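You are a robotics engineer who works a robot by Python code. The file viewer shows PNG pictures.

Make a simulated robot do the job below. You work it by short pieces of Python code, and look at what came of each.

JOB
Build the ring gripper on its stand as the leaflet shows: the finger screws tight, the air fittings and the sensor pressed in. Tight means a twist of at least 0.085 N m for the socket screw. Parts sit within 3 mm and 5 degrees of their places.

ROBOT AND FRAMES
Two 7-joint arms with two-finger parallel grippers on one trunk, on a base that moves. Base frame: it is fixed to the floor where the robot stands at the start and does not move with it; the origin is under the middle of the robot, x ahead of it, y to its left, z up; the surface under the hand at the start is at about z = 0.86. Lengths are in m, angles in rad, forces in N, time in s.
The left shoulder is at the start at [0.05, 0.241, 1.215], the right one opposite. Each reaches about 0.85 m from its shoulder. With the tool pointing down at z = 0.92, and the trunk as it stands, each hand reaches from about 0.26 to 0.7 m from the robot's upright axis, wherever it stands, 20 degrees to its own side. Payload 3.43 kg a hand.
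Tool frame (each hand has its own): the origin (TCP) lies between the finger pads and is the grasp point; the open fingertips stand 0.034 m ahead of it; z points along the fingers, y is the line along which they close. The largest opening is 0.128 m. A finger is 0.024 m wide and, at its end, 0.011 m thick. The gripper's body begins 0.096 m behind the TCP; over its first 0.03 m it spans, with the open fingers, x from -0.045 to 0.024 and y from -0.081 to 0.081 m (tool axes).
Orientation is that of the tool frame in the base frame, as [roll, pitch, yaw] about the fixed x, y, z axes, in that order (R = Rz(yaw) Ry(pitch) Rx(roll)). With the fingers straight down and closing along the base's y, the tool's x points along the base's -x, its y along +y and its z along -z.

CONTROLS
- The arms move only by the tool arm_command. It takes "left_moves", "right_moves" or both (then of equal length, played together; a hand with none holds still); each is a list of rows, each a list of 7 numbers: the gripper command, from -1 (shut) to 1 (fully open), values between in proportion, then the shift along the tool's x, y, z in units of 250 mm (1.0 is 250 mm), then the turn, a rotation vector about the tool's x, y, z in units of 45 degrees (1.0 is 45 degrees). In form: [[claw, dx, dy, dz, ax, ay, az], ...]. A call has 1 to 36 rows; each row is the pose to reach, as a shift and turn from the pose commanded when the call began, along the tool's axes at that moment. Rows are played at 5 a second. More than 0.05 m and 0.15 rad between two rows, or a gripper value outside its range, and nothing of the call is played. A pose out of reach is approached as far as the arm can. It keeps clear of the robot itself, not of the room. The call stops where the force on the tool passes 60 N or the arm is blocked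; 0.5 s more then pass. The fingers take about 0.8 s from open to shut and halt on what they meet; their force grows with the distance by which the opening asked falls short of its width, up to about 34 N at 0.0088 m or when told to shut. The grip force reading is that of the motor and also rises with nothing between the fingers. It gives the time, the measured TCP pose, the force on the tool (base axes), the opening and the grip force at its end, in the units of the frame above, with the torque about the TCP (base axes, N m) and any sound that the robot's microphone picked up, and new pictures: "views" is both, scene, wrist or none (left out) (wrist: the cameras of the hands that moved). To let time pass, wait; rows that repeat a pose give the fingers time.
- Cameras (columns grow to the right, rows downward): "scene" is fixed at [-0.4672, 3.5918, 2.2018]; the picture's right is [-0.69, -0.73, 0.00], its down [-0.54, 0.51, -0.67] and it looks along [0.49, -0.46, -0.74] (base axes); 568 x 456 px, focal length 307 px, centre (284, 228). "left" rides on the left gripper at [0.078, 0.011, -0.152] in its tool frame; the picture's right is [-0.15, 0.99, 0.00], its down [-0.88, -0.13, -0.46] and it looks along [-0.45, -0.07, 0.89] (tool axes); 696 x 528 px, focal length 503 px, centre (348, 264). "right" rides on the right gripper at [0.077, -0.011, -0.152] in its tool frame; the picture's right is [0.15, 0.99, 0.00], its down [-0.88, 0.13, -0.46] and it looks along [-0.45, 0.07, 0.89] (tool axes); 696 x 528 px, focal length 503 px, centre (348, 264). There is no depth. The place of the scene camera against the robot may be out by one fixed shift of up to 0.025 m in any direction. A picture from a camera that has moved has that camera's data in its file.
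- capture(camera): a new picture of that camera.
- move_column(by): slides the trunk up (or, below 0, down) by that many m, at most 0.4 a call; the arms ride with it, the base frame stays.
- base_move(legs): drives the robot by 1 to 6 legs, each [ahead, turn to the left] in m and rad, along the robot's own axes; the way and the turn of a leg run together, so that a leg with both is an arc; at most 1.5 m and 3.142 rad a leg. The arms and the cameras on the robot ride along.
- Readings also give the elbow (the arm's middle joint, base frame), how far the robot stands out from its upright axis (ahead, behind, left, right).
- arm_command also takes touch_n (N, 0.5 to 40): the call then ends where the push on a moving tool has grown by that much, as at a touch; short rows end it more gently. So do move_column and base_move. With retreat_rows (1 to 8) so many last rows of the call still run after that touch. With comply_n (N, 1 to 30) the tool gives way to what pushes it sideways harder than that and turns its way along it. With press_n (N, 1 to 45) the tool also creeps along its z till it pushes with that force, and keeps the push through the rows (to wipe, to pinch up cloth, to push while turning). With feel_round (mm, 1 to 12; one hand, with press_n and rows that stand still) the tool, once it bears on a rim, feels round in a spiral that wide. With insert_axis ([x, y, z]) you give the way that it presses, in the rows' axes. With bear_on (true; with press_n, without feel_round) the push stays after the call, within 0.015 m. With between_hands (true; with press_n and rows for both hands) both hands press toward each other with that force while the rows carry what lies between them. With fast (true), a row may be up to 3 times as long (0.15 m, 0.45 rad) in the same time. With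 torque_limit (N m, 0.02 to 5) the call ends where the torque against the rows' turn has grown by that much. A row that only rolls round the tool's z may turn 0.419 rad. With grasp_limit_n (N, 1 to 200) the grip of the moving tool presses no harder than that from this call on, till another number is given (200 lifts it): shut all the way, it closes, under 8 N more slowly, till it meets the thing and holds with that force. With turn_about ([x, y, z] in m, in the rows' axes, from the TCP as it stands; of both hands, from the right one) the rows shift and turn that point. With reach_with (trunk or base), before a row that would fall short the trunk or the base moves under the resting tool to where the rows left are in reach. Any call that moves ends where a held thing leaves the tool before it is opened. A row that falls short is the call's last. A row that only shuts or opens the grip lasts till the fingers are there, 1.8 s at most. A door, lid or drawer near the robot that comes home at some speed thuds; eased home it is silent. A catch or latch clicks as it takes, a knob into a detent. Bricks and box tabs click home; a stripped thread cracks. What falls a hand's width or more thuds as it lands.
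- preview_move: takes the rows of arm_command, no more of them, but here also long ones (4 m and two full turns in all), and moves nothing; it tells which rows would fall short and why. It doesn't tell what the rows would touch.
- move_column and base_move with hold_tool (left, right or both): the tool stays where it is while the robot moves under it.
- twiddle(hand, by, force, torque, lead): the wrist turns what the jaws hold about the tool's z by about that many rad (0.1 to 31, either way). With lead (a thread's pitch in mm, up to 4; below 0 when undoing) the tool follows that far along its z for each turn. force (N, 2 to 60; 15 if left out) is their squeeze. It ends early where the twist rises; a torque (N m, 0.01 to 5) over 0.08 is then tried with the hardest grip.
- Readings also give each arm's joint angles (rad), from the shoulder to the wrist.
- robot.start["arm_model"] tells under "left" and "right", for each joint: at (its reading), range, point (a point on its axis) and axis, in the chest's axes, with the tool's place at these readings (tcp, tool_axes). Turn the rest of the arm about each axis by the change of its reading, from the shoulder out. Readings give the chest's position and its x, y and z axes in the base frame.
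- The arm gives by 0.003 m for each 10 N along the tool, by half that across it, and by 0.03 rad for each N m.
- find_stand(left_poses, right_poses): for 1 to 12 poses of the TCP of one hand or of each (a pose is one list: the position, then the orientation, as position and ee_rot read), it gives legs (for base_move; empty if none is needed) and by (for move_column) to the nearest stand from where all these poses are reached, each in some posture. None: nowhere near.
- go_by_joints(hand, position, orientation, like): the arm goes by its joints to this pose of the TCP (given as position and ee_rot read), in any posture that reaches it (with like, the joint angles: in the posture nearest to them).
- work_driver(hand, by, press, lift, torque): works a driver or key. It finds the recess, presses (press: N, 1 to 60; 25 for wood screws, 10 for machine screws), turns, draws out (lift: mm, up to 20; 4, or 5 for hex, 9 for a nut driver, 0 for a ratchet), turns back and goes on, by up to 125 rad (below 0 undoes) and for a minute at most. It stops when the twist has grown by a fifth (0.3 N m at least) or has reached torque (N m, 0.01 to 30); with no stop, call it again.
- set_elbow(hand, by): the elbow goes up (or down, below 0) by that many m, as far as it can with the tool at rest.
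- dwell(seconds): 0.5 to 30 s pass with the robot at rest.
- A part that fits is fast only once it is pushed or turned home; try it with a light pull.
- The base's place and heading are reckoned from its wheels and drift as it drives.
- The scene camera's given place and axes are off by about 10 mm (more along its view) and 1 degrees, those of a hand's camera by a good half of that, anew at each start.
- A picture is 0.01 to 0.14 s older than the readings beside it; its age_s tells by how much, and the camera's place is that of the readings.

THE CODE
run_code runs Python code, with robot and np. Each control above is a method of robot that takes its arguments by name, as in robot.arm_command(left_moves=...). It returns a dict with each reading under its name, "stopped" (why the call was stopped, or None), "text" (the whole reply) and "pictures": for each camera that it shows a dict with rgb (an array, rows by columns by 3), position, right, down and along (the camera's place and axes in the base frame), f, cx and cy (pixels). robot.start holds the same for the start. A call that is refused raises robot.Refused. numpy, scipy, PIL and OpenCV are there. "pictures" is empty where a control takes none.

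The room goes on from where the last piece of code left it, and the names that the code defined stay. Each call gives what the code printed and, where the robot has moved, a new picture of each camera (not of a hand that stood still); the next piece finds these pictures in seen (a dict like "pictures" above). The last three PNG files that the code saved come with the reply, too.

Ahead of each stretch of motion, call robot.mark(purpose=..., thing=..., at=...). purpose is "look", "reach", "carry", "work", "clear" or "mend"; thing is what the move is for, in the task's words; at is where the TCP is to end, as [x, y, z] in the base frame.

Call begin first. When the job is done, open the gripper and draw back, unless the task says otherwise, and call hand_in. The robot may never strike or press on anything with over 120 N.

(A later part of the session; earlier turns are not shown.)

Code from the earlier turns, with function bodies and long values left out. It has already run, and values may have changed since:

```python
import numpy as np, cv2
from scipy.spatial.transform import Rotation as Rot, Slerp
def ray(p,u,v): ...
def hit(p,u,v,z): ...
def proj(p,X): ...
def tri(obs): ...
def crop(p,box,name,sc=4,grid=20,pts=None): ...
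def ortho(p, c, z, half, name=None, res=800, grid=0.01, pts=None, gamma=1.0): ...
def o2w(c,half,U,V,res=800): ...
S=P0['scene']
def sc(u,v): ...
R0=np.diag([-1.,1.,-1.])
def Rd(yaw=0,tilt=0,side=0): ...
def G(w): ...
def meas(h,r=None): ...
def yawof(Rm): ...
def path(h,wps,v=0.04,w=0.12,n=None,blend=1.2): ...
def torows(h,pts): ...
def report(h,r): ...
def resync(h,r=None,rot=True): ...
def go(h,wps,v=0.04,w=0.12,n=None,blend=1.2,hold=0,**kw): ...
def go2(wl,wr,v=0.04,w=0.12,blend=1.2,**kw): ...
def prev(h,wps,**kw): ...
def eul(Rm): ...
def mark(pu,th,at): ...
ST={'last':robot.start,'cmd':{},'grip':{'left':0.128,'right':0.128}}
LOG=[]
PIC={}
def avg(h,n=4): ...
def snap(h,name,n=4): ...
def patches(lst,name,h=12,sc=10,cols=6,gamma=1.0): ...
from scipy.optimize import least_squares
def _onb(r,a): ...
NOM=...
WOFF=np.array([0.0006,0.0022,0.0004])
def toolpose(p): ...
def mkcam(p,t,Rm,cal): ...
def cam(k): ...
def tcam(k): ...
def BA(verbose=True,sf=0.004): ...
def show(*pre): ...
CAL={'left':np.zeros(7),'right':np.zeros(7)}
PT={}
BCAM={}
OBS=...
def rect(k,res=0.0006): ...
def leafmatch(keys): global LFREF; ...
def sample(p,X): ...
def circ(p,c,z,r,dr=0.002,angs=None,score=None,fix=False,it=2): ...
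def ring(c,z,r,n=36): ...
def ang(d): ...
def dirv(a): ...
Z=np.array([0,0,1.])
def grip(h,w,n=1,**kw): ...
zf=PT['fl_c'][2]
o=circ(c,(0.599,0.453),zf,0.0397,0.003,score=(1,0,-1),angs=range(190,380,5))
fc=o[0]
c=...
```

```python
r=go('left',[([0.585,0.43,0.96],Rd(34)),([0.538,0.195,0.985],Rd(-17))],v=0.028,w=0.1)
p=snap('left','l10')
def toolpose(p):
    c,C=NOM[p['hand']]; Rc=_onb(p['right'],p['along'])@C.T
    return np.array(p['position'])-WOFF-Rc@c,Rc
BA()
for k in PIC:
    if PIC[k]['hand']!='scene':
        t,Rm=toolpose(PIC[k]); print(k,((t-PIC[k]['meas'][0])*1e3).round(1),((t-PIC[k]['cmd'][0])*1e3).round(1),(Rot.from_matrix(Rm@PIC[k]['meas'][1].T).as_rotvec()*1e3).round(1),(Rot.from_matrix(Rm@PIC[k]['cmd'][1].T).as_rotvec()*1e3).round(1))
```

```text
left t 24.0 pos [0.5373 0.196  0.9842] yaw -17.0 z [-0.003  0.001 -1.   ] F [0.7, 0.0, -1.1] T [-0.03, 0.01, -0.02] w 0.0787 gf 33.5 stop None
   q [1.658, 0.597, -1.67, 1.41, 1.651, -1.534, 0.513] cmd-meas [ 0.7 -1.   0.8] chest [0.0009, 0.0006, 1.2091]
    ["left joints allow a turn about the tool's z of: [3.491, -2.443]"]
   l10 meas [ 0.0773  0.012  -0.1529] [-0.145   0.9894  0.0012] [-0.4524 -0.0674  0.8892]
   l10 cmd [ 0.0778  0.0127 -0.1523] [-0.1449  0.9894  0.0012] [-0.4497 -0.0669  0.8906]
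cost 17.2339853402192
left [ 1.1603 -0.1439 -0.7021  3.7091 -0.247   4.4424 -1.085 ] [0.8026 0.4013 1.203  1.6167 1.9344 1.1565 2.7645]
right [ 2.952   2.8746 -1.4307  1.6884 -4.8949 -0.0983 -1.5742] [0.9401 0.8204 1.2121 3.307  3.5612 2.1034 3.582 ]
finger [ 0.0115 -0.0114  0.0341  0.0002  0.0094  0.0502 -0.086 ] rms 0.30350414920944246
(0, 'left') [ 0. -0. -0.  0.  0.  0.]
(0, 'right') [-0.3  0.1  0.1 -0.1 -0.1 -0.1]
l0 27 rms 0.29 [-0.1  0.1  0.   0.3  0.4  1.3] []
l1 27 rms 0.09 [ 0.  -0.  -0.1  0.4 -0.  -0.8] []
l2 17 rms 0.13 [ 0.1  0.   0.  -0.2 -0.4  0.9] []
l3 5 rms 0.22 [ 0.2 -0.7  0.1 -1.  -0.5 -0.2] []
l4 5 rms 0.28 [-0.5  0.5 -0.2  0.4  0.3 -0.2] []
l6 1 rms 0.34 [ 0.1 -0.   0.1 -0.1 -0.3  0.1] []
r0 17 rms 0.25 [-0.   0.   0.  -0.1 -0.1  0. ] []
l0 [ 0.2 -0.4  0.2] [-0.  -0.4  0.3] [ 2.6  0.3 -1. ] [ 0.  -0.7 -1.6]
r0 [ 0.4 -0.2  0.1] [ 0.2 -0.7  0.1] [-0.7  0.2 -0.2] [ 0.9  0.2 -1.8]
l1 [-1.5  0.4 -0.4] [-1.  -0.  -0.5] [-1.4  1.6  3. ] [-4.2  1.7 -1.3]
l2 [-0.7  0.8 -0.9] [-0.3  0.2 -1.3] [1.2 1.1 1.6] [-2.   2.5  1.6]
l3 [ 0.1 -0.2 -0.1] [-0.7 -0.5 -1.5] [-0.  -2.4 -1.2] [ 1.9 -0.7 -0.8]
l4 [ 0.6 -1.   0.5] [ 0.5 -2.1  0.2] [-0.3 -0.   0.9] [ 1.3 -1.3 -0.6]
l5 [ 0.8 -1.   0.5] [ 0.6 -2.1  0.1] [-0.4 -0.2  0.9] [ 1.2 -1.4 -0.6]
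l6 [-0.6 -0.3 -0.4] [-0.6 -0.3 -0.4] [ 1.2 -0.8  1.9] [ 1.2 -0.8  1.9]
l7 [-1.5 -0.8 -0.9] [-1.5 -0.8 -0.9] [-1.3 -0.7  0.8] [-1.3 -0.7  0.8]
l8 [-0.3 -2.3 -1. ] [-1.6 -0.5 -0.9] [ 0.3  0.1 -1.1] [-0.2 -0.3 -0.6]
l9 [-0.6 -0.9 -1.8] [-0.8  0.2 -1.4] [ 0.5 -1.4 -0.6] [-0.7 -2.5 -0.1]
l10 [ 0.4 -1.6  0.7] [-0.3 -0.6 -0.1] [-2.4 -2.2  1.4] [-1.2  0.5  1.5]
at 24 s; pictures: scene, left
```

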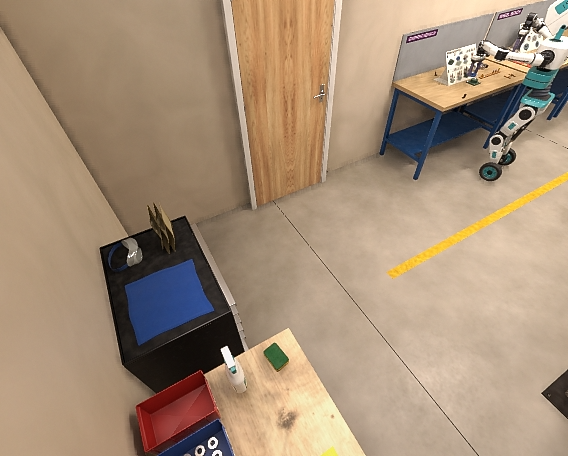

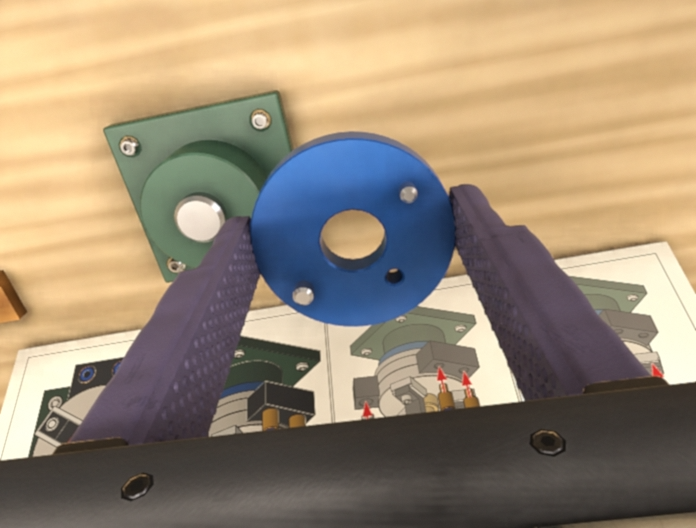

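```python
def toolpose(p):
    c,C=NOM[p['hand']]; Rc=_onb(p['right'],p['along'])@C.T
    Rs=[Rc,p['meas'][1]]; ts=[p['meas'][0]]
    if np.linalg.norm(p['cmd'][0]-p['meas'][0])<0.003 and not p.get('contact') and Rot.from_matrix(p['cmd'][1].T@Rc).magnitude()<0.008: Rs.append(p['cmd'][1]); ts.append(p['cmd'][0])
    Ra=Rot.from_matrix(np.array(Rs)).mean().as_matrix(); ts.append(np.array(p['position'])-WOFF-Ra@c)
    return np.mean(ts,0),Ra
WOFF=np.array([0.0004,0.0017,0.0001])
OBS['st_b1'].append(('l10',260.3,119.8)); OBS['st_b0']=[('l0',337.3,239.8),('l10',129,146.5)]; OBS['st_b3']=[('l0',331,301),('l10',176.5,265.5)]
OBS['lfBL'].append(('l10',666,241.5)); OBS['lfBR'].append(('l10',18.5,350.5))
patches([o for n in ['st_b0','st_b1','st_b2','st_b3','st_pin'] for o in OBS[n]]+[OBS['lfBL'][-1],OBS['lfBR'][-1]],'a.png')
leafmatch(['l10'])
BA(); show('st','fl')
for z in [0.896,0.898,0.9]:
    print(z,circ(BCAM['l0'],(0.5165,0.1205),z,0.0315,0.002,angs=range(100,260,4)),circ(BCAM['l10'],(0.5165,0.1205),z,0.0315,0.002,angs=range(100,300,4)))
for z in [0.904,0.906,0.908]:
    print(z,circ(BCAM['l0'],(0.5165,0.1205),z,0.0125,0.002,score=(-1,-1,-1)),circ(BCAM['l10'],(0.5165,0.1205),z,0.0125,0.002,score=(-1,-1,-1)))
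ortho(BCAM['l10'],(0.517,0.12),0.898,0.06,'b.png')
```

```text
l10 9
cost 15.695038293021476
left [ 1.1732 -0.36   -1.7147  2.8408  1.3372  3.6634 -1.9422] [0.679  0.3149 1.0524 1.2117 1.6864 1.0688 2.3629]
right [ 3.3441  2.673  -2.3297  1.0314 -5.1614 -0.4454 -1.4525] [0.906  0.7848 1.1583 3.1363 3.4112 2.     3.5108]
finger [ 0.0115 -0.0114  0.034   0.0005 -0.0063  0.0812 -0.1677] rms 0.310196299285998
(0, 'left') [ 0. -0. -0.  0.  0.  0.]
(0, 'right') [-0.3  0.2  0.1 -0.1 -0.1 -0.1]
l0 29 rms 0.33 [ 0.   0.1  0.1  0.7 -0.5  0.3] []
l1 28 rms 0.10 [-0.  -0.1  0.  -0.5  0.1 -0.9] []
l10 14 rms 0.19 [-0.   0.  -0.2  0.3  0.3  0.5] []
l2 17 rms 0.15 [-0.   0.  -0.  -0.2  0.3  0.7] []
l3 5 rms 0.18 [ 0.1 -0.4  0.  -0.7 -0.3 -0.1] []
l4 5 rms 0.24 [-0.2  0.1  0.   0.1  0.1 -0.3] []
l6 1 rms 0.43 [ 0.1  0.2  0.   0.3 -0.2  0.3] []
r0 17 rms 0.26 [-0.   0.   0.  -0.1 -0.1  0. ] []
fl_h [0.6056 0.4796 0.8703]
fl_p1 [0.573  0.4621 0.876 ]
fl_p2 [0.6299 0.4519 0.8765]
st_b1 [0.492  0.1644 0.8714]
st_b2 [0.562  0.1456 0.8709]
st_pin [0.54   0.1147 0.9032]
st_c [0.4851 0.179  0.8649]
fl_c [0.6016 0.457  0.8697]
st_b0 [0.4738 0.0942 0.8721]
st_b3 [0.5446 0.0756 0.8705]
0.896 (array([0.5186, 0.1203]), 0.03197, 0.0002) (array([0.5193, 0.1199]), 0.03234, 0.00015)
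0.898 (array([0.5175, 0.1204]), 0.03186, 0.00018) (array([0.519 , 0.1208]), 0.03211, 0.00013)
0.9 (array([0.5164, 0.1204]), 0.03177, 0.00018) (array([0.5185, 0.1217]), 0.03184, 0.00016)
0.904 (array([0.5176, 0.1203]), 0.01248, 0.00013) (array([0.5179, 0.1205]), 0.01224, 0.00015)
0.906 (array([0.5165, 0.1204]), 0.01242, 0.00014) (array([0.5175, 0.1214]), 0.01213, 0.00017)
0.908 (array([0.5153, 0.1205]), 0.01236, 0.00013) (array([0.517 , 0.1223]), 0.01207, 0.00019)
at 24 s; pictures: a.png, b.png
```

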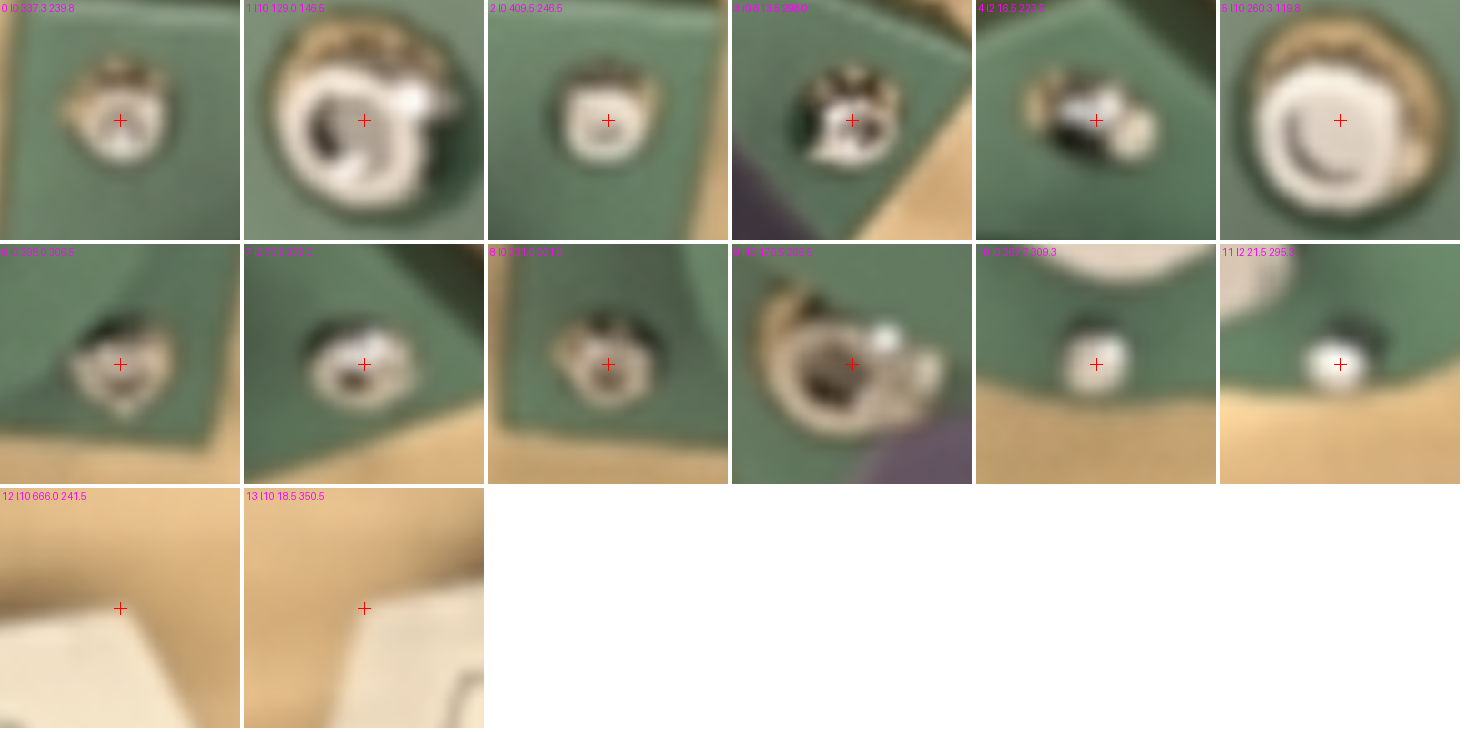

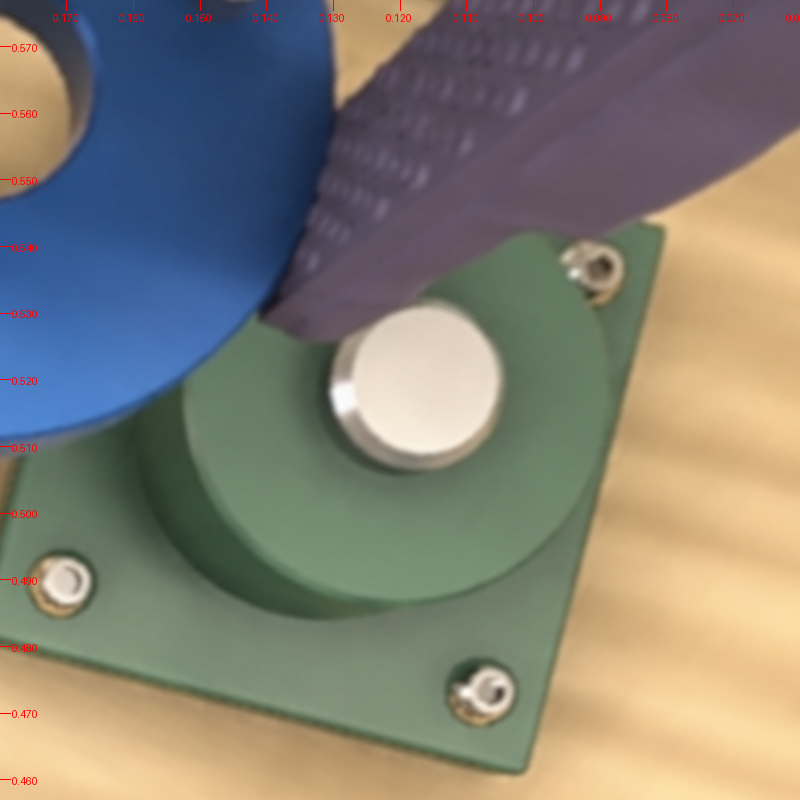

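```python
SC=np.array([0.518,0.1202,0.]); SA=-14.55
c=mkcam(PIC['l10'],np.zeros(3),R0,CAL['left']); i=circ(c,(0,0),-0.024,0.0397,0.002,score=(1,0,-1),angs=list(range(-60,61,5))); h=circ(c,hit(c,395,277,-0.024),-0.024,0.0033,0.0015,score=(0,0,1)); print(i,h,ang(h[0]-i[0]))
print(ang(hit(c,303,296,-0.0177)-hit(c,408.5,194.5,-0.0177))+90)
yaw=SA-37.7; Rl=Rd(yaw); off=Rl@R0@np.r_[i[0],0]
t=SC-off+Z*0.945
r=go('left',[(t+Z*0.02,Rl),(t,Rl,None,0.012)],v=0.028,w=0.11)
p=snap('left','l11'); c=cam('l11')
ortho(c,SC,0.905,0.03,'a.png',pts=ring(SC,0,0.011))
```

```text
(array([ 0.001, -0.   ]), 0.03967, 8e-05) (array([0.0189, 0.0142]), 0.00333, 6e-05) 38.506532278862444
38.277996579415415
left t 26.4 pos [0.5179 0.1218 0.9436] yaw -52.3 z [ 0.     0.004 -1.   ] F [0.8, 0.4, -0.6] T [0.0, 0.02, 0.0] w 0.0787 gf 33.6 stop None
   q [1.58, 0.457, -1.679, 1.452, 1.59, -1.47, 0.08] cmd-meas [-0.5 -0.8  1.4] chest [0.0004, 0.0005, 1.2093]
    ["left joints allow a turn about the tool's z of: [2.967, -2.967]"]
   l11 meas [ 0.0797  0.0114 -0.1524] [-0.1465  0.9892 -0.0005] [-0.4527 -0.0666  0.8891]
   l11 cmd [ 0.0795  0.0119 -0.1513] [-0.1472  0.9891 -0.0026] [-0.45   -0.0646  0.8906]
at 26 s; pictures: scene, left, a.png
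```

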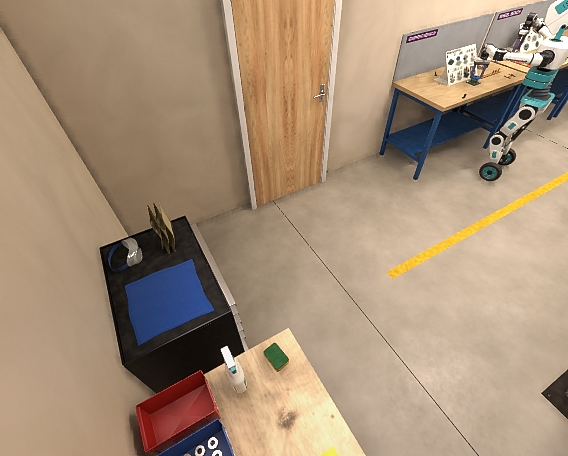

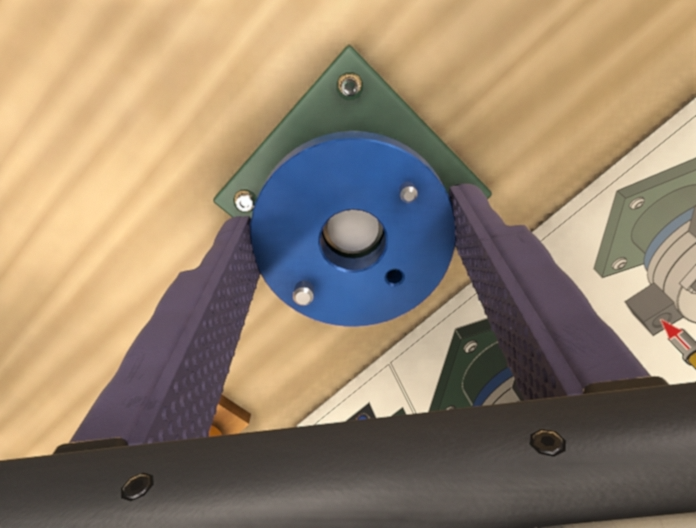

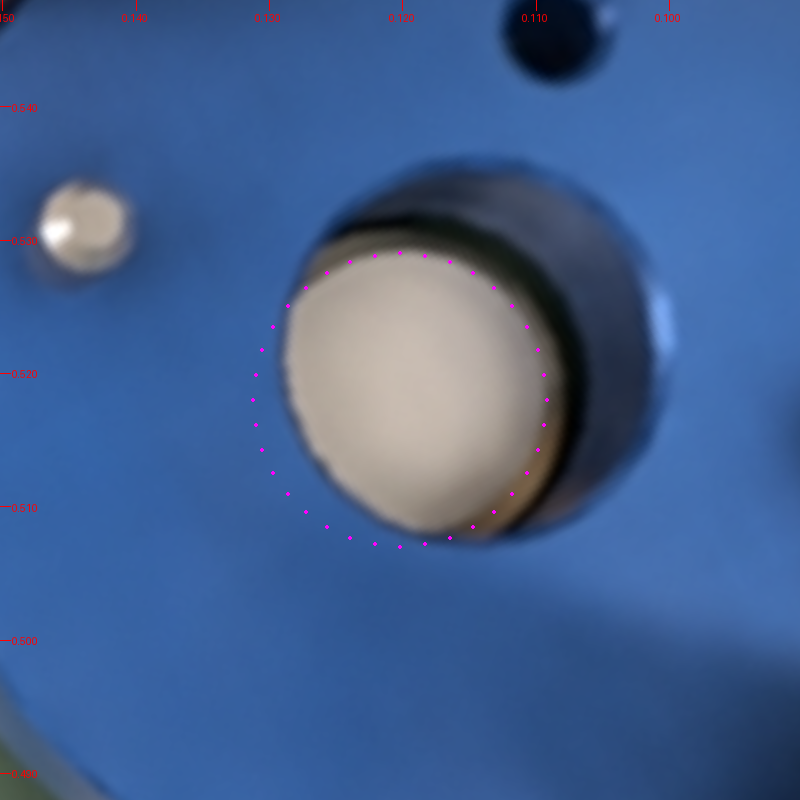

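```python
def touch(h,tgt,Rm=None,v=0.002,n_=3,**kw):
    p0=ST['cmd'][h][0].copy(); Rm=ST['cmd'][h][1] if Rm is None else Rm; tgt=np.array(tgt,float)
    r=go(h,[(tgt,Rm)],v=v,blend=0.3,touch_n=n_,**kw)
    if r['stopped'] and "row's line" in r['stopped']:
        d=(tgt-p0)/np.linalg.norm(tgt-p0); ST['cmd'][h]=(p0+d*((meas(h)[0]-p0)@d),Rm)
    return r
r=touch('left',SC-off+Z*0.928,n_=4)
p=snap('left','l12'); crop(p,(230,110,480,340),'a.png',sc=4)
```

```text
left t 28.6 pos [0.5178 0.1224 0.934 ] yaw -52.3 z [ 0.     0.003 -1.   ] F [0.2, -0.4, 0.7] T [-0.09, 0.05, -0.02] w 0.0787 gf 33.9 stop stopped in row 9 (left hand): the force on the tool changed by as much as was asked; the commanded pose now lies on the row's line, as far along as the tool got
   q [1.56, 0.456, -1.682, 1.445, 1.576, -1.454, 0.079] cmd-meas [-0.4 -1.4 -6. ] chest [0.0003, 0.0005, 1.2093]
    ["left joints allow a turn about the tool's z of: [2.967, -2.793]", "stopped in row 9 (left hand): the force on the tool changed by as much as was asked; the commanded pose now lies on the row's line, as far along as the tool got"]
   RESYNC
   l12 meas [ 0.0776  0.0108 -0.1517] [-0.1461  0.9893  0.0006] [-0.4533 -0.0675  0.8888]
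   l12 cmd [ 0.0781  0.0118 -0.1519] [-0.1467  0.9892 -0.0007] [-0.4515 -0.0664  0.8898]
at 29 s; pictures: scene, left, a.png
```

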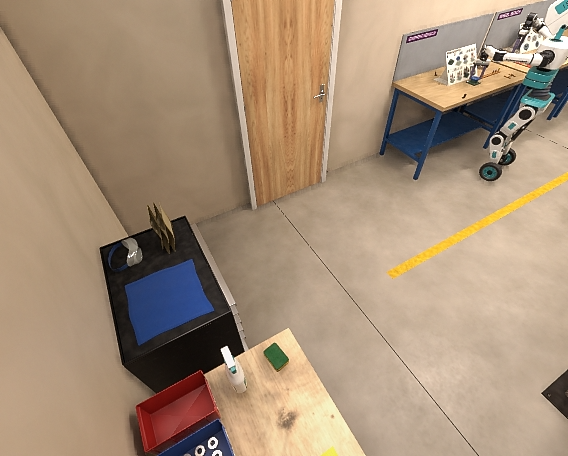

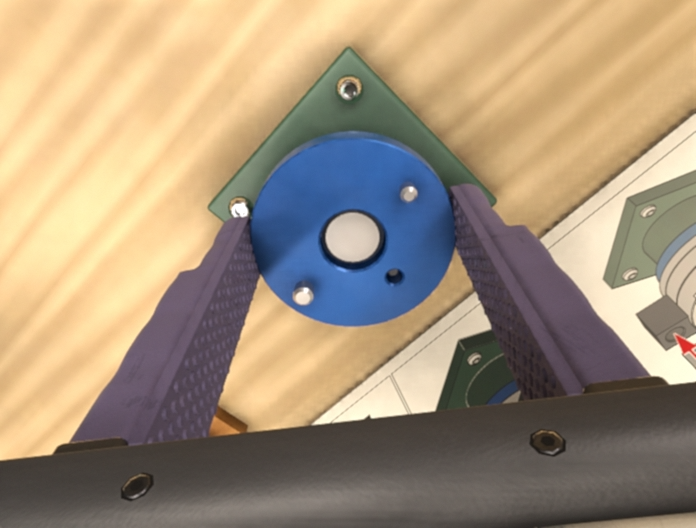

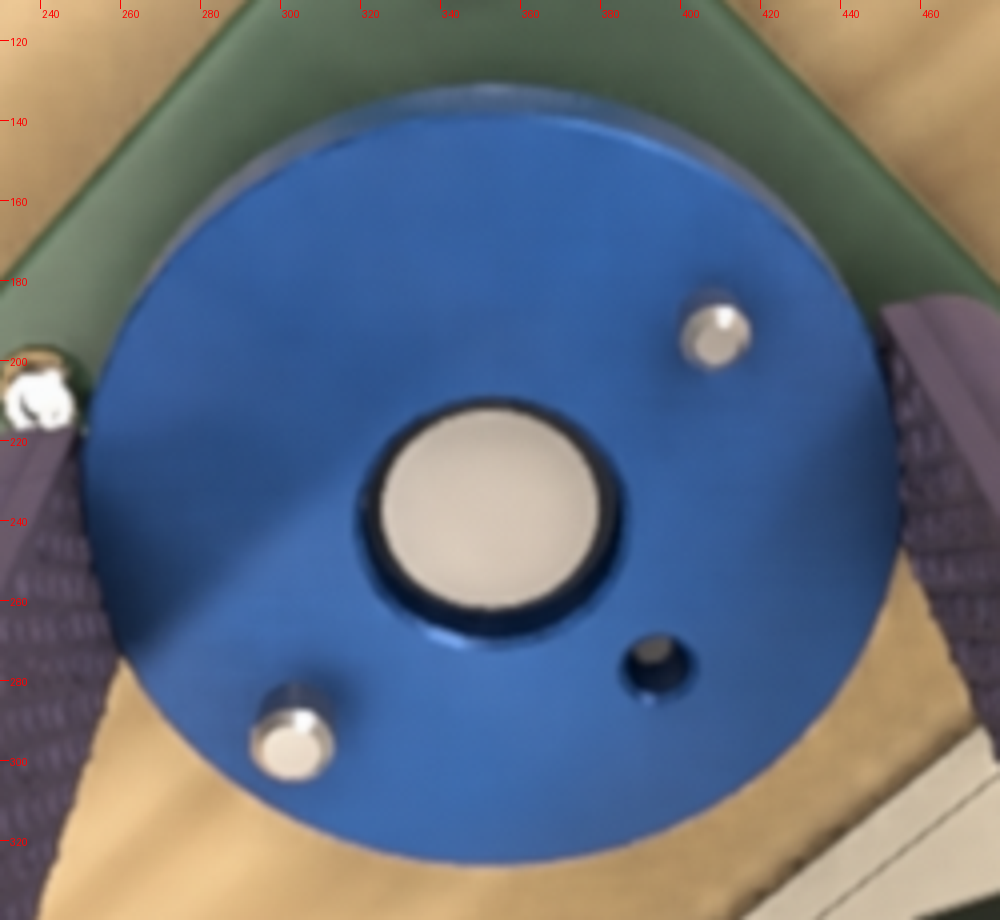

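```python
def press(h,F,n=4,**kw):
    r=robot.arm_command(**{h+'_moves':[[G(ST['grip'][h]),0,0,0,0,0,0]]*n},press_n=F,**kw); ST['last']=r; LOG.append(r); report(h,r)
    p0,Rm=ST['cmd'][h]; m=meas(h)[0]
    ax=Rm@np.array(kw.get('insert_axis',[0,0,1.]))
    ST['cmd'][h]=(m if 'feel_round' in kw else p0+ax*((m-p0)@ax),Rm); return r
mark('work','flange',SC+Z*0.934)
r=press('left',10,3)
if abs(r['left_position'][2]-0.9335)<0.002:
    mark('clear','flange',[0.44,0.2,1.08])
    r=grip('left',0.1)
    t=ST['cmd']['left'][0]
    r=go('left',[(t+Z*0.045,None),([0.44,0.2,1.08],Rd(-20),0.1)])
    p=snap('left','l13')
```

```text
left t 29.6 pos [0.5178 0.1224 0.9339] yaw -52.3 z [ 0.     0.003 -1.   ] F [-0.1, 0.2, 9.0] T [0.1, 0.19, -0.01] w 0.0787 gf 33.5 stop None
   q [1.559, 0.454, -1.681, 1.442, 1.574, -1.454, 0.075] cmd-meas [-0.4 -1.4  0.1] chest [-0.0014, -0.0003, 1.2103]
    ["left joints allow a turn about the tool's z of: [2.967, -2.793]"]
left t 30.7 pos [0.5173 0.1216 0.9335] yaw -52.3 z [ 0.     0.003 -1.   ] F [-0.5, -0.6, -0.4] T [0.0, -0.01, -0.02] w 0.0996 gf 0.1 stop None
   q [1.557, 0.456, -1.681, 1.445, 1.573, -1.454, 0.079] cmd-meas [ 0.1 -0.6  0.4] chest [-0.0009, 0.0005, 1.2102]
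    ["left joints allow a turn about the tool's z of: [2.967, -2.793]"]
left t 32.9 pos [0.44   0.2022 1.0748] yaw -19.9 z [-0.    -0.001 -1.   ] F [-1.0, -0.6, 0.4] T [-0.03, 0.02, 0.0] w 0.0996 gf 0.0 stop None
   q [1.817, 0.796, -1.56, 1.827, 1.785, -1.705, 0.7] cmd-meas [ 0.  -2.2  5.2] chest [-0.0009, 0.0006, 1.2098]
    ["left joints allow a turn about the tool's z of: [3.665, -2.269]"]
   RESYNC
   l13 meas [ 0.0773  0.0119 -0.151 ] [-0.148   0.989   0.0005] [-0.4512 -0.068   0.8897]
   l13 cmd [ 0.0773  0.0119 -0.151 ] [-0.148   0.989   0.0005] [-0.4512 -0.068   0.8897]
at 33 s; pictures: scene, left
```

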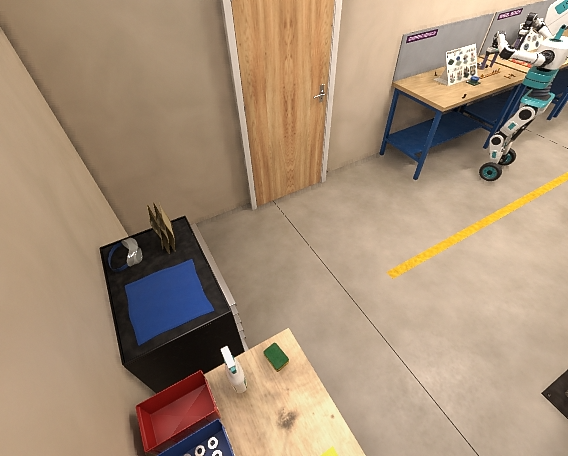

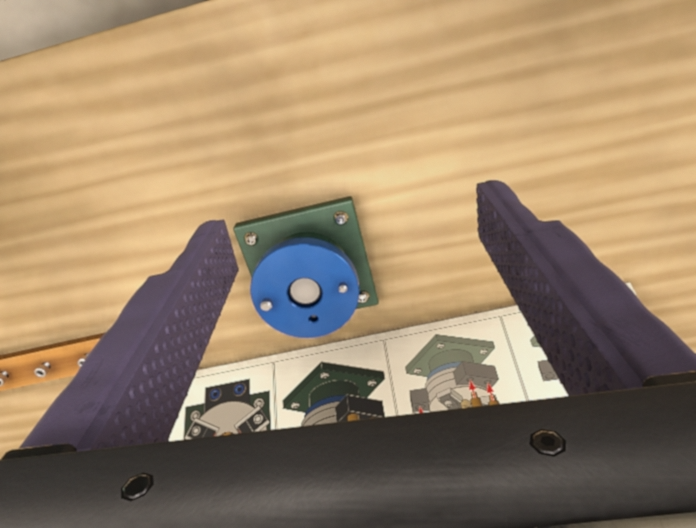

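```python
lib5='''
AM={h:{k:np.array(v,float) for k,v in robot.start['arm_model'][h].items()} for h in ('left','right')}
def _rot(a,t):
    K=np.array([[0,-a[2],a[1]],[a[2],0,-a[0]],[-a[1],a[0],0]]); return np.eye(3)+np.sin(t)*K+(1-np.cos(t))*K@K
def fk(h,q,base):
    m=AM[h]; Rm=_rot(Z,np.radians(base[2])); t=np.array([base[0],base[1],base[3]]); P=[]
    for i in range(7):
        P.append(t+Rm@m['point'][i]); Ri=_rot(m['axis'][i]/np.linalg.norm(m['axis'][i]),q[i]-m['at'][i])
        t=t+Rm@(m['point'][i]-Ri@m['point'][i]); Rm=Rm@Ri
    return t+Rm@m['tcp'],Rm@m['tool_axes'].T,np.array(P)
def ik(h,p,Rm,base,q0,wq=0.002):
    lo,hi=AM[h]['range'].T; q0=np.clip(q0,lo+.021,hi-.021)
    def f(q):
        a,B,_=fk(h,q,base); return np.r_[a-p,0.2*Rot.from_matrix(B@Rm.T).as_rotvec(),wq*(q-q0)]
    s=least_squares(f,q0,bounds=(lo+.02,hi-.02)); return s.x,float(np.linalg.norm(s.fun[:6]))
def curbase():
    r=ST['last']; c=r['chest position']; return (c[0],c[1],ang(r['chest axes'][0]),c[2])
U=dirv(-14.5);V=dirv(75.5)
def uv(u,v,z=0): return U*u+V*v+Z*z
def touv(p): return np.stack([np.array(p)@U,np.array(p)@V,np.array(p)@Z],-1)
'''
open('lib5.py','w').write(lib5); exec(lib5)
ST['cmd']['left']=(ST['cmd']['left'][0],Rd(-20))
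print(fk('left',ST['last']['left_joint angles'],curbase())[0],meas('left')[0])
c=cam('l2'); f2=hit(c,303,378,0.865); print('f2',f2,touv(f2))
print('leaf rear',touv(hit(c,343,336,.861)),'BL',touv(PT['lfBL']),'BR',touv(PT['lfBR']),'wall',touv(hit(c,315,416,.86)),touv(hit(c,590,349,.86)),'left',touv(hit(c,661,10,.86)),'front',touv(hit(cam('l13'),100,32,.86)))
o,d=ray(cam('l1'),172,361); X=o+d*((PT['lfBR']-o)@V)/(d@V); print('top',touv(X))
# refine scene camera by known points
Sx=[(PT['lfBL'],(420+225/8,30+447/8)),(PT['lfBR'],(420+458/8,30+378/8)),(np.r_[0.601,0.457,0.867],(420+232/8,30+487/8)),(X+V*0.42,(420+208/8,30+170/8)),(X,(380+575/6,262/6)),(uv(0.272,0.87,0.86),(380+375/6,652/6)),(uv(0.92,0.87,0.86),(380+78/6,493/6)),(np.r_[0.31,-0.267,0.875],(420+718/8,30+372/8))]
def scam(x):
    Q=Rot.from_rotvec(x[:3]).as_matrix(); return dict(S,position=S['position']+x[3:],right=Q@S['right'],down=Q@S['down'],along=Q@S['along'])
so=least_squares(lambda x:np.r_[np.ravel([proj(scam(x),a)-b for a,b in Sx]),x[3:]/0.03],np.zeros(6)); print(so.x,so.fun.round(1)); S2=scam(so.x)
for n,(a,b) in dict(f1=(347,540),f2=(126,362)).items(): q=hit(S2,420+a/8,30+b/8,0.864); print(n,q,touv(q))
print('wheels',hit(S2,420+565/8,30+1140/8,0.1),hit(S2,420+700/8,30+1022/8,0.1),'leg',touv(hit(S2,380+212/6,1078/6,0)),touv(hit(S2,420+517/8,30+948/8,0)))
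print('knee',[hit(S2,420+617/8,30+887/8,z) for z in (0.3,0.35,0.4)])
print('shelf',[touv(hit(S2,420+300/8,30+855/8,z)) for z in (0.15,0.2,0.25)])
```

```text
[0.4391 0.2021 1.0751] [0.44   0.2022 1.0748]
f2 [0.8807 0.202  0.865 ] [0.8021 0.4161 0.865 ]
leaf rear [0.7428 0.5008 0.861 ] BL [0.5524 0.501  0.8621] BR [0.5519 0.0796 0.8636] wall [0.9118 0.3847 0.86  ] [0.9121 0.7985 0.86  ] left [0.4734 0.8745 0.86  ] front [0.2715 0.1584 0.86  ]
top [0.7065 0.0796 1.1225]
[ 0.0186 -0.004   0.0013  0.0074 -0.0054  0.0098] [-0.3  0.4 -0.1 -0.5 -0.7  0.4 -0.6  1.1 -0.2  0.5  0.9 -0.9 -0.  -1.1
  1.   0.1  0.2 -0.2  0.3]
f1 [0.4442 0.4732 0.864 ] [0.3116 0.5693 0.864 ]
f2 [0.8697 0.1963 0.864 ] [0.7929 0.4078 0.864 ]
wheels [-0.042   0.1701  0.1   ] [-0.0627 -0.2309  0.1   ] leg [0.3052 0.8228 0.    ] [ 0.3214 -0.342   0.    ]
knee [array([ 0.0998, -0.1082,  0.3   ]), array([ 0.0851, -0.0116,  0.35  ]), array([0.0705, 0.0851, 0.4   ])]
shelf [array([ 0.5306, -0.0219,  0.15  ]), array([0.4852, 0.0601, 0.2   ]), array([0.4397, 0.142 , 0.25  ])]
at 33 s; pictures: none, as the robot has not moved
```

```python
A=uv(0.032,0.62); hd=np.arctan2(A[1],A[0])-np.pi; print(A,np.degrees(hd))
baseA=(A[0],A[1],-72,1.21)
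for d_ in (80,90,100):
    Rg=Rd(-14.5+d_-180,45); tg=uv(0.797,0.405,0.888)-Rg[:,2]*0.022
    q,e=ik('left',tg,Rg,baseA,np.array(ST['last']['left_joint angles'])); print(d_,q,e,touv(fk('left',q,baseA)[2][[1,3,5]]).round(3).tolist())
mark('reach','finger behind the leaflet',uv(0.797,0.42,0.905))
r=robot.base_move(legs=[[0,float(hd)],[-float(np.linalg.norm(A)),0],[0,float(np.radians(-72)-hd)]]); ST['last']=r; LOG.append(r); print(r['text'])
resync('left');resync('right')
p=snap('left','l14');p['stand']=1
p=snap('right','r1');p['stand']=1
```

```text
[0.1862 0.5922 0.    ] -107.45457982405969
80 [ 1.0658  1.026  -1.1045  0.5796  2.2098 -1.1922 -1.4723] 0.00015730800800209838 [[0.262, 0.707, 1.21], [0.563, 0.711, 1.133], [0.828, 0.585, 1.071]]
90 [ 1.0085  1.1845 -1.1972  0.9104  2.257  -0.9112 -1.2219] 0.00011623055778187482 [[0.262, 0.707, 1.21], [0.561, 0.759, 1.145], [0.797, 0.587, 1.071]]
100 [ 1.061   1.2831 -1.3542  1.1327  2.2079 -0.6663 -0.9522] 0.0001311598179765847 [[0.262, 0.707, 1.21], [0.559, 0.784, 1.162], [0.765, 0.585, 1.071]]
time_s: 43.0
left_position: [0.5047, 0.251, 1.0746]
left_ee_rot: [3.14, -0.002, 1.554]
left_ft_force: [-0.8, 0.6, 0.3]
left_ft_torque: [-0.01, -0.01, -0.02]
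left_gripper_width: 0.0996
left_gripper_force: 0.0
left_joint angles: [1.813, 0.794, -1.559, 1.826, 1.785, -1.707, 0.698]
left_elbow: [0.6833, 0.484, 1.2659]
right_position: [0.1576, 0.2302, 1.1585]
right_ee_rot: [3.14, -0.001, 1.901]
right_ft_force: [1.1, -0.1, -0.6]
right_ft_torque: [0.01, -0.04, 0.02]
right_gripper_width: 0.1281
right_gripper_force: 0.0
right_joint angles: [1.768, 0.614, -1.154, 1.99, -1.18, 1.974, -1.651]
right_elbow: [-0.1116, 0.1784, 1.2699]
trunk travel left (down, up): [-0.381, 0.02]
robot x, y, heading: [0.1702, 0.599, -1.238]
stands out: [0.488, 0.28, 0.509, 0.473]
chest position: [0.1701, 0.6011, 1.2102]
chest axes: [[0.3245, -0.9459, 0.0], [0.9459, 0.3245, 0.0], [0.0, 0.0, 1.0]]
   l14 meas [ 0.078   0.0122 -0.1517] [-0.1469  0.9891  0.0024] [-0.4518 -0.0693  0.8895]
   l14 cmd [ 0.078   0.0122 -0.1517] [-0.1469  0.9891  0.0024] [-0.4518 -0.0693  0.8895]
   r1 meas [ 0.0776 -0.0114 -0.1525] [0.145  0.9895 0.0002] [-0.4516  0.0661  0.8898]
   r1 cmd [ 0.0776 -0.0114 -0.1525] [0.145  0.9895 0.0002] [-0.4516  0.0661  0.8898]
at 43 s; pictures: scene, right, left
```

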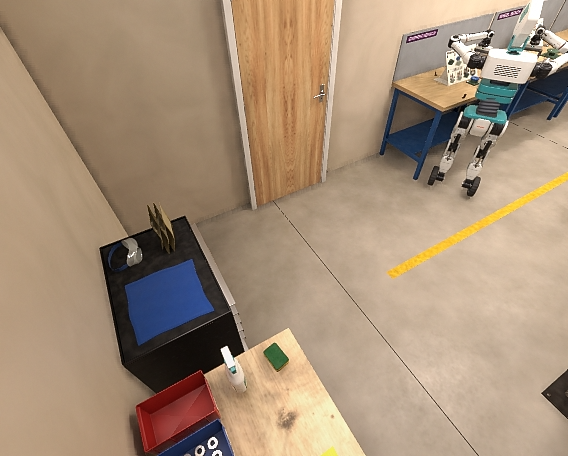

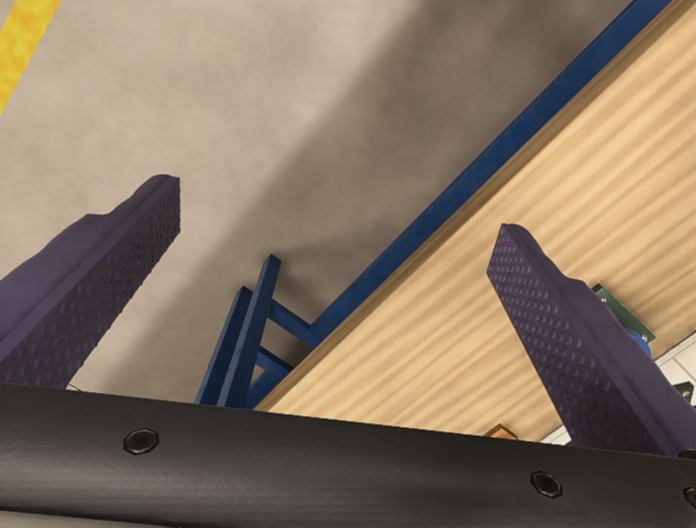

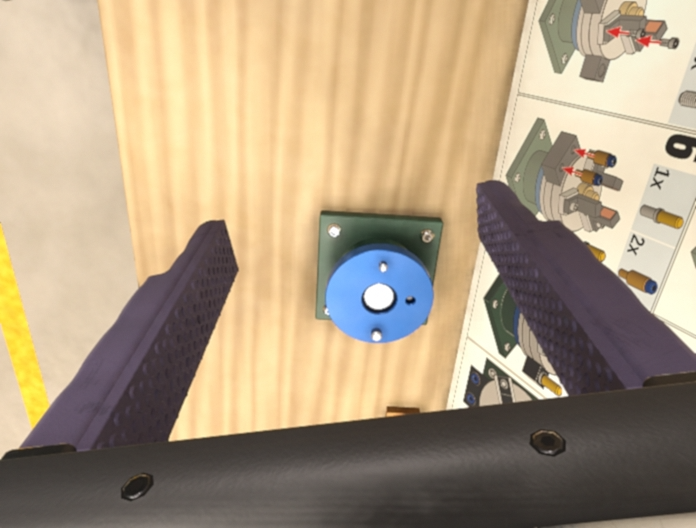

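```python
c=cam('l14'); o=circ(c,hit(c,379,297,0.91),0.91,0.0397,0.003,score=(1,0,-1)); print(o,ang(hit(c,410,300,.91)-np.r_[o[0],0]))
print('edge',touv(hit(c,101,5,.86)),touv(hit(c,135,280,.86)),'leaf',touv(hit(c,527,5,.863)),touv(hit(c,447,405,.863)))
wps=[(uv(0.56,0.61,1.06),Rd(-95,12),0.08),(uv(0.76,0.60,1.0),Rd(-100,28),0.06)]
r=prev('left',wps)
if 'every row' in r['text'] and np.linalg.norm(o[0]-SC[:2])<0.03:
    r=go('left',wps,v=0.035); print(touv(r['left_elbow']))
    p=snap('left','l15');p['stand']=1
```

```text
(array([0.507 , 0.1375]), 0.0398, 0.0001) -11.997933822350562
edge [0.2562 0.4364 0.86  ] [0.2566 0.231  0.86  ] leaf [0.5321 0.46   0.863 ] [0.5396 0.1212 0.863 ]
15 every row is in reach
left t 46.9 pos [0.8854 0.3885 0.9986] yaw -100.1 z [-0.083 -0.465 -0.881] F [0.5, -1.2, 0.7] T [0.01, 0.01, 0.03] w 0.0594 gf 0.0 stop None
   q [1.721, 1.62, -1.719, 1.312, 1.936, -1.239, -0.876] cmd-meas [0.6 2.1 1.4] chest [0.17, 0.6011, 1.2097]
    ["left joints allow a turn about the tool's z of: [2.094, -3.84]"]
[0.5087 0.8821 1.2065]
   l15 meas [ 0.0794  0.0121 -0.1517] [-0.1466  0.9892  0.0007] [-0.4504 -0.0673  0.8903]
   l15 cmd [ 0.0786  0.0123 -0.1492] [-0.1486  0.9889  0.0017] [-0.4532 -0.0695  0.8887]
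at 47 s; pictures: scene, left
```

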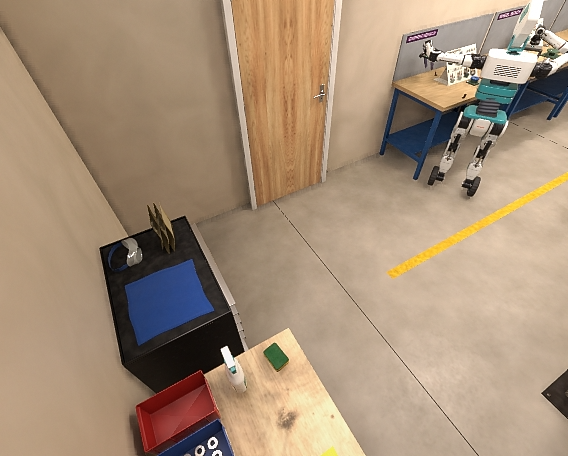

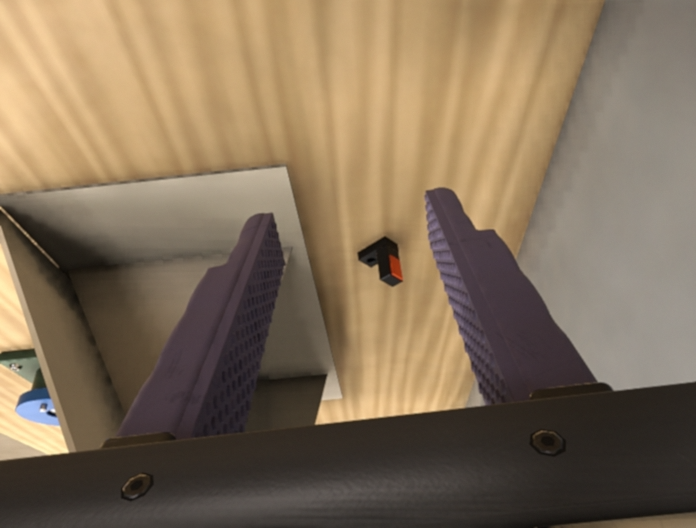

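```python
def zoom(k,box,name,sc=12,gamma=0.6,pts=None,grid=10):
    p=dict(PIC[k]); p['rgb']=(255*(p['rgb']/255.)**gamma).astype('u1'); crop(p,box,name,sc=sc,grid=grid,pts=pts)
zoom('l15',(345,225,420,300),'a.png')
c=cam('l15')
print('plate corner',touv(hit(c,286,166,.861)),touv(hit(c,342,398,.861)),'wall',touv(hit(c,604,2,.86)),touv(hit(c,517,255,.86)),'gusset',touv(hit(c,70,271,.861)),touv(hit(c,293,248,.861)))
print([touv(hit(c,*a,.86)) for a in [(359,253),(385,236),(397,243)]])
zoom('l1',(55,110,120,175),'b.png'); zoom('r0',(230,350,290,410),'c.png')
```

```text
plate corner [0.7238 0.5182 0.861 ] [0.7312 0.0997 0.861 ] wall [0.8941 0.6059 0.86  ] [0.8977 0.3943 0.86  ] gusset [0.5395 0.4284 0.861 ] [0.7156 0.4324 0.861 ]
[array([0.7663, 0.4169, 0.86  ]), array([0.7871, 0.4359, 0.86  ]), array([0.7966, 0.4256, 0.86  ])]
at 47 s; pictures: a.png, b.png, c.png
```

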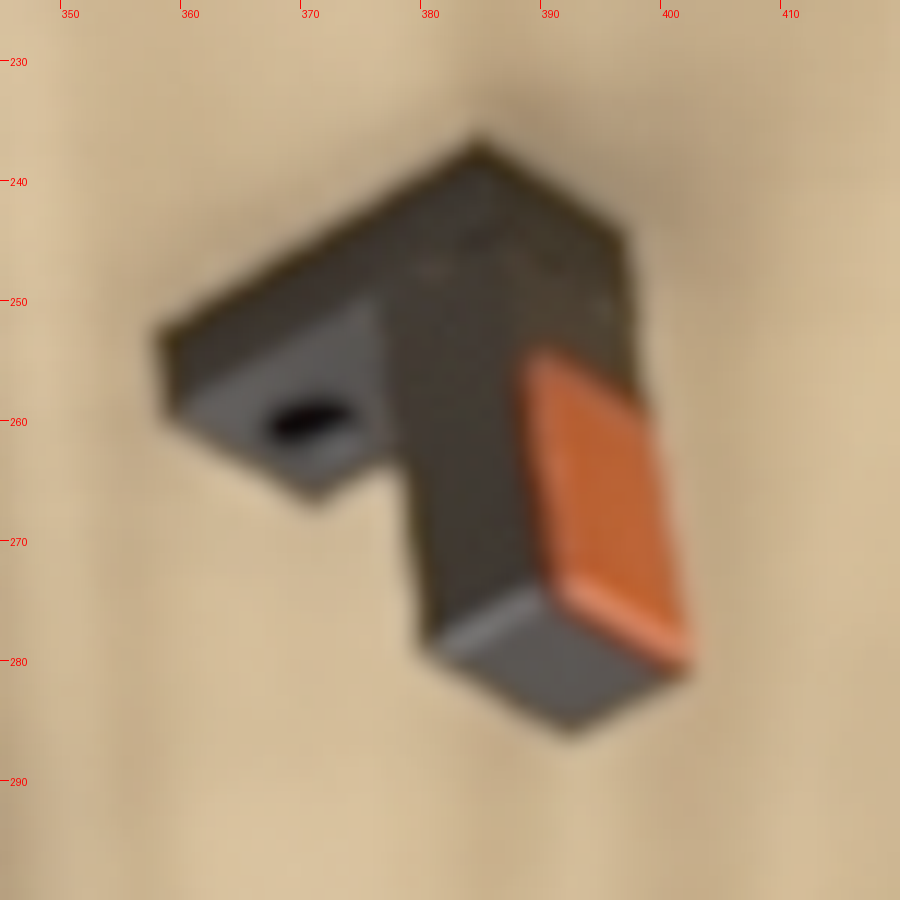

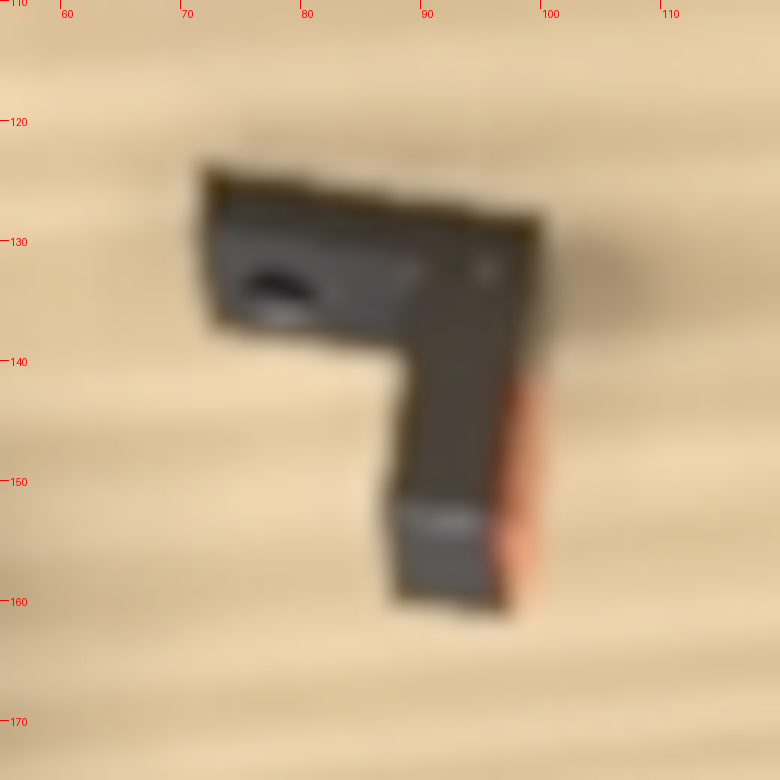

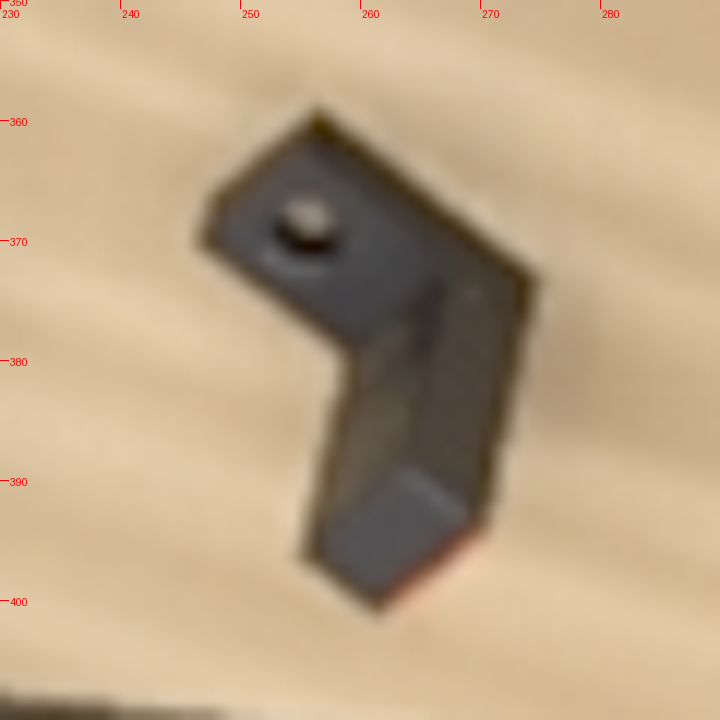

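```python
def fmodel(x,pts):
    # x: heel centre x,y, foot direction (deg), z of sole
    a=dirv(x[2]); b=np.cross(Z,a); return np.array([np.r_[x[0],x[1],x[3]]+a*p[0]+b*p[1]+Z*p[2] for p in pts])
def ffit(c,ob,x0,z=0.86,free=False):
    def f(x):
        d=x[3:] if free else FD
        pts=[({'h':0,'p':d[2],'t':d[0],'s':d[5]}[n[0]],{'+':d[1]/2,'-':-d[1]/2,'0':0}[n[1]],{'0':0,'f':d[3],'t':d[4]}[n[2]]) for n in ob]
        return (proj(c,fmodel([*x[:3],z],pts))-np.array(list(ob.values()))).ravel()
    s=least_squares(f,np.r_[x0,FD] if free else np.array(x0),x_scale='jac'); return s.x,s.fun.round(1)
FD=np.array([0.028,0.014,0.010,0.008,0.04,0.021])
ob={'h-0':(385,236),'t-0':(357.5,252.5),'t-f':(358.5,260),'t+f':(371.2,267.3),'h+0':(397.3,243.8),'p-t':(380,279.5),'p+t':(392.7,286.8),'p-f':(376.7,249),'s0f':(371.2,260.7)}
x,e=ffit(cam('l15'),ob,[*uv(0.792,0.43)[:2],-152],free=True); print(x,e)
post=fmodel([*x[:3],0.86],[(0.0045,0,0.031)])[0]; print(touv(post))
Rg=Rd(-14.5+96-180,45); tg=post-Rg[:,2]*0.02; pre=tg-Rg[:,2]*0.05
r=prev('left',[(pre,Rg),(tg,Rg)])
q,e=ik('left',tg,Rg,curbase(),np.array(ST['last']['left_joint angles'])); print(q,touv(fk('left',q,curbase())[2][[1,3,5]]))
if 'every row' in r['text']:
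    r=go('left',[(pre,Rg,0.045)],v=0.025,w=0.08); print(touv(r['left_elbow']))
    p=snap('left','l16');p['stand']=1
```

```text
[   0.8745    0.2182 -154.4566    0.0285    0.0152    0.0097    0.0075
    0.0353    0.022 ] [-0.  -0.1  0.2 -0.  -0.   0.1 -0.1  0.   0.   0.1  0.1 -0.   0.4 -0.1
 -0.3  0.4 -0.3 -0.5]
[0.7886 0.4273 0.891 ]
8 every row is in reach
[ 1.2422  1.2422 -1.5989  0.9951  2.441  -0.7552 -1.1906] [[0.2429 0.7157 1.2097]
 [0.5442 0.7801 1.1708]
 [0.7696 0.6073 1.0721]]
left t 48.9 pos [0.8777 0.2625 0.9401] yaw -98.4 z [-0.107 -0.696 -0.71 ] F [-0.1, -0.3, -0.2] T [-0.02, 0.01, -0.01] w 0.047 gf 0.0 stop None
   q [1.532, 1.368, -1.894, 1.127, 2.482, -0.771, -1.171] cmd-meas [0.1 2.7 0.4] chest [0.1701, 0.601, 1.2101]
    ["left joints allow a turn about the tool's z of: [1.745, -4.363]"]
[0.5382 0.8143 1.1983]
   l16 meas [ 0.0788  0.0095 -0.1531] [-0.1478  0.989  -0.0012] [-0.4512 -0.0664  0.89  ]
   l16 cmd [ 0.0765  0.01   -0.1512] [-0.1432  0.9897  0.0024] [-0.4476 -0.0669  0.8918]
at 49 s; pictures: scene, left
```

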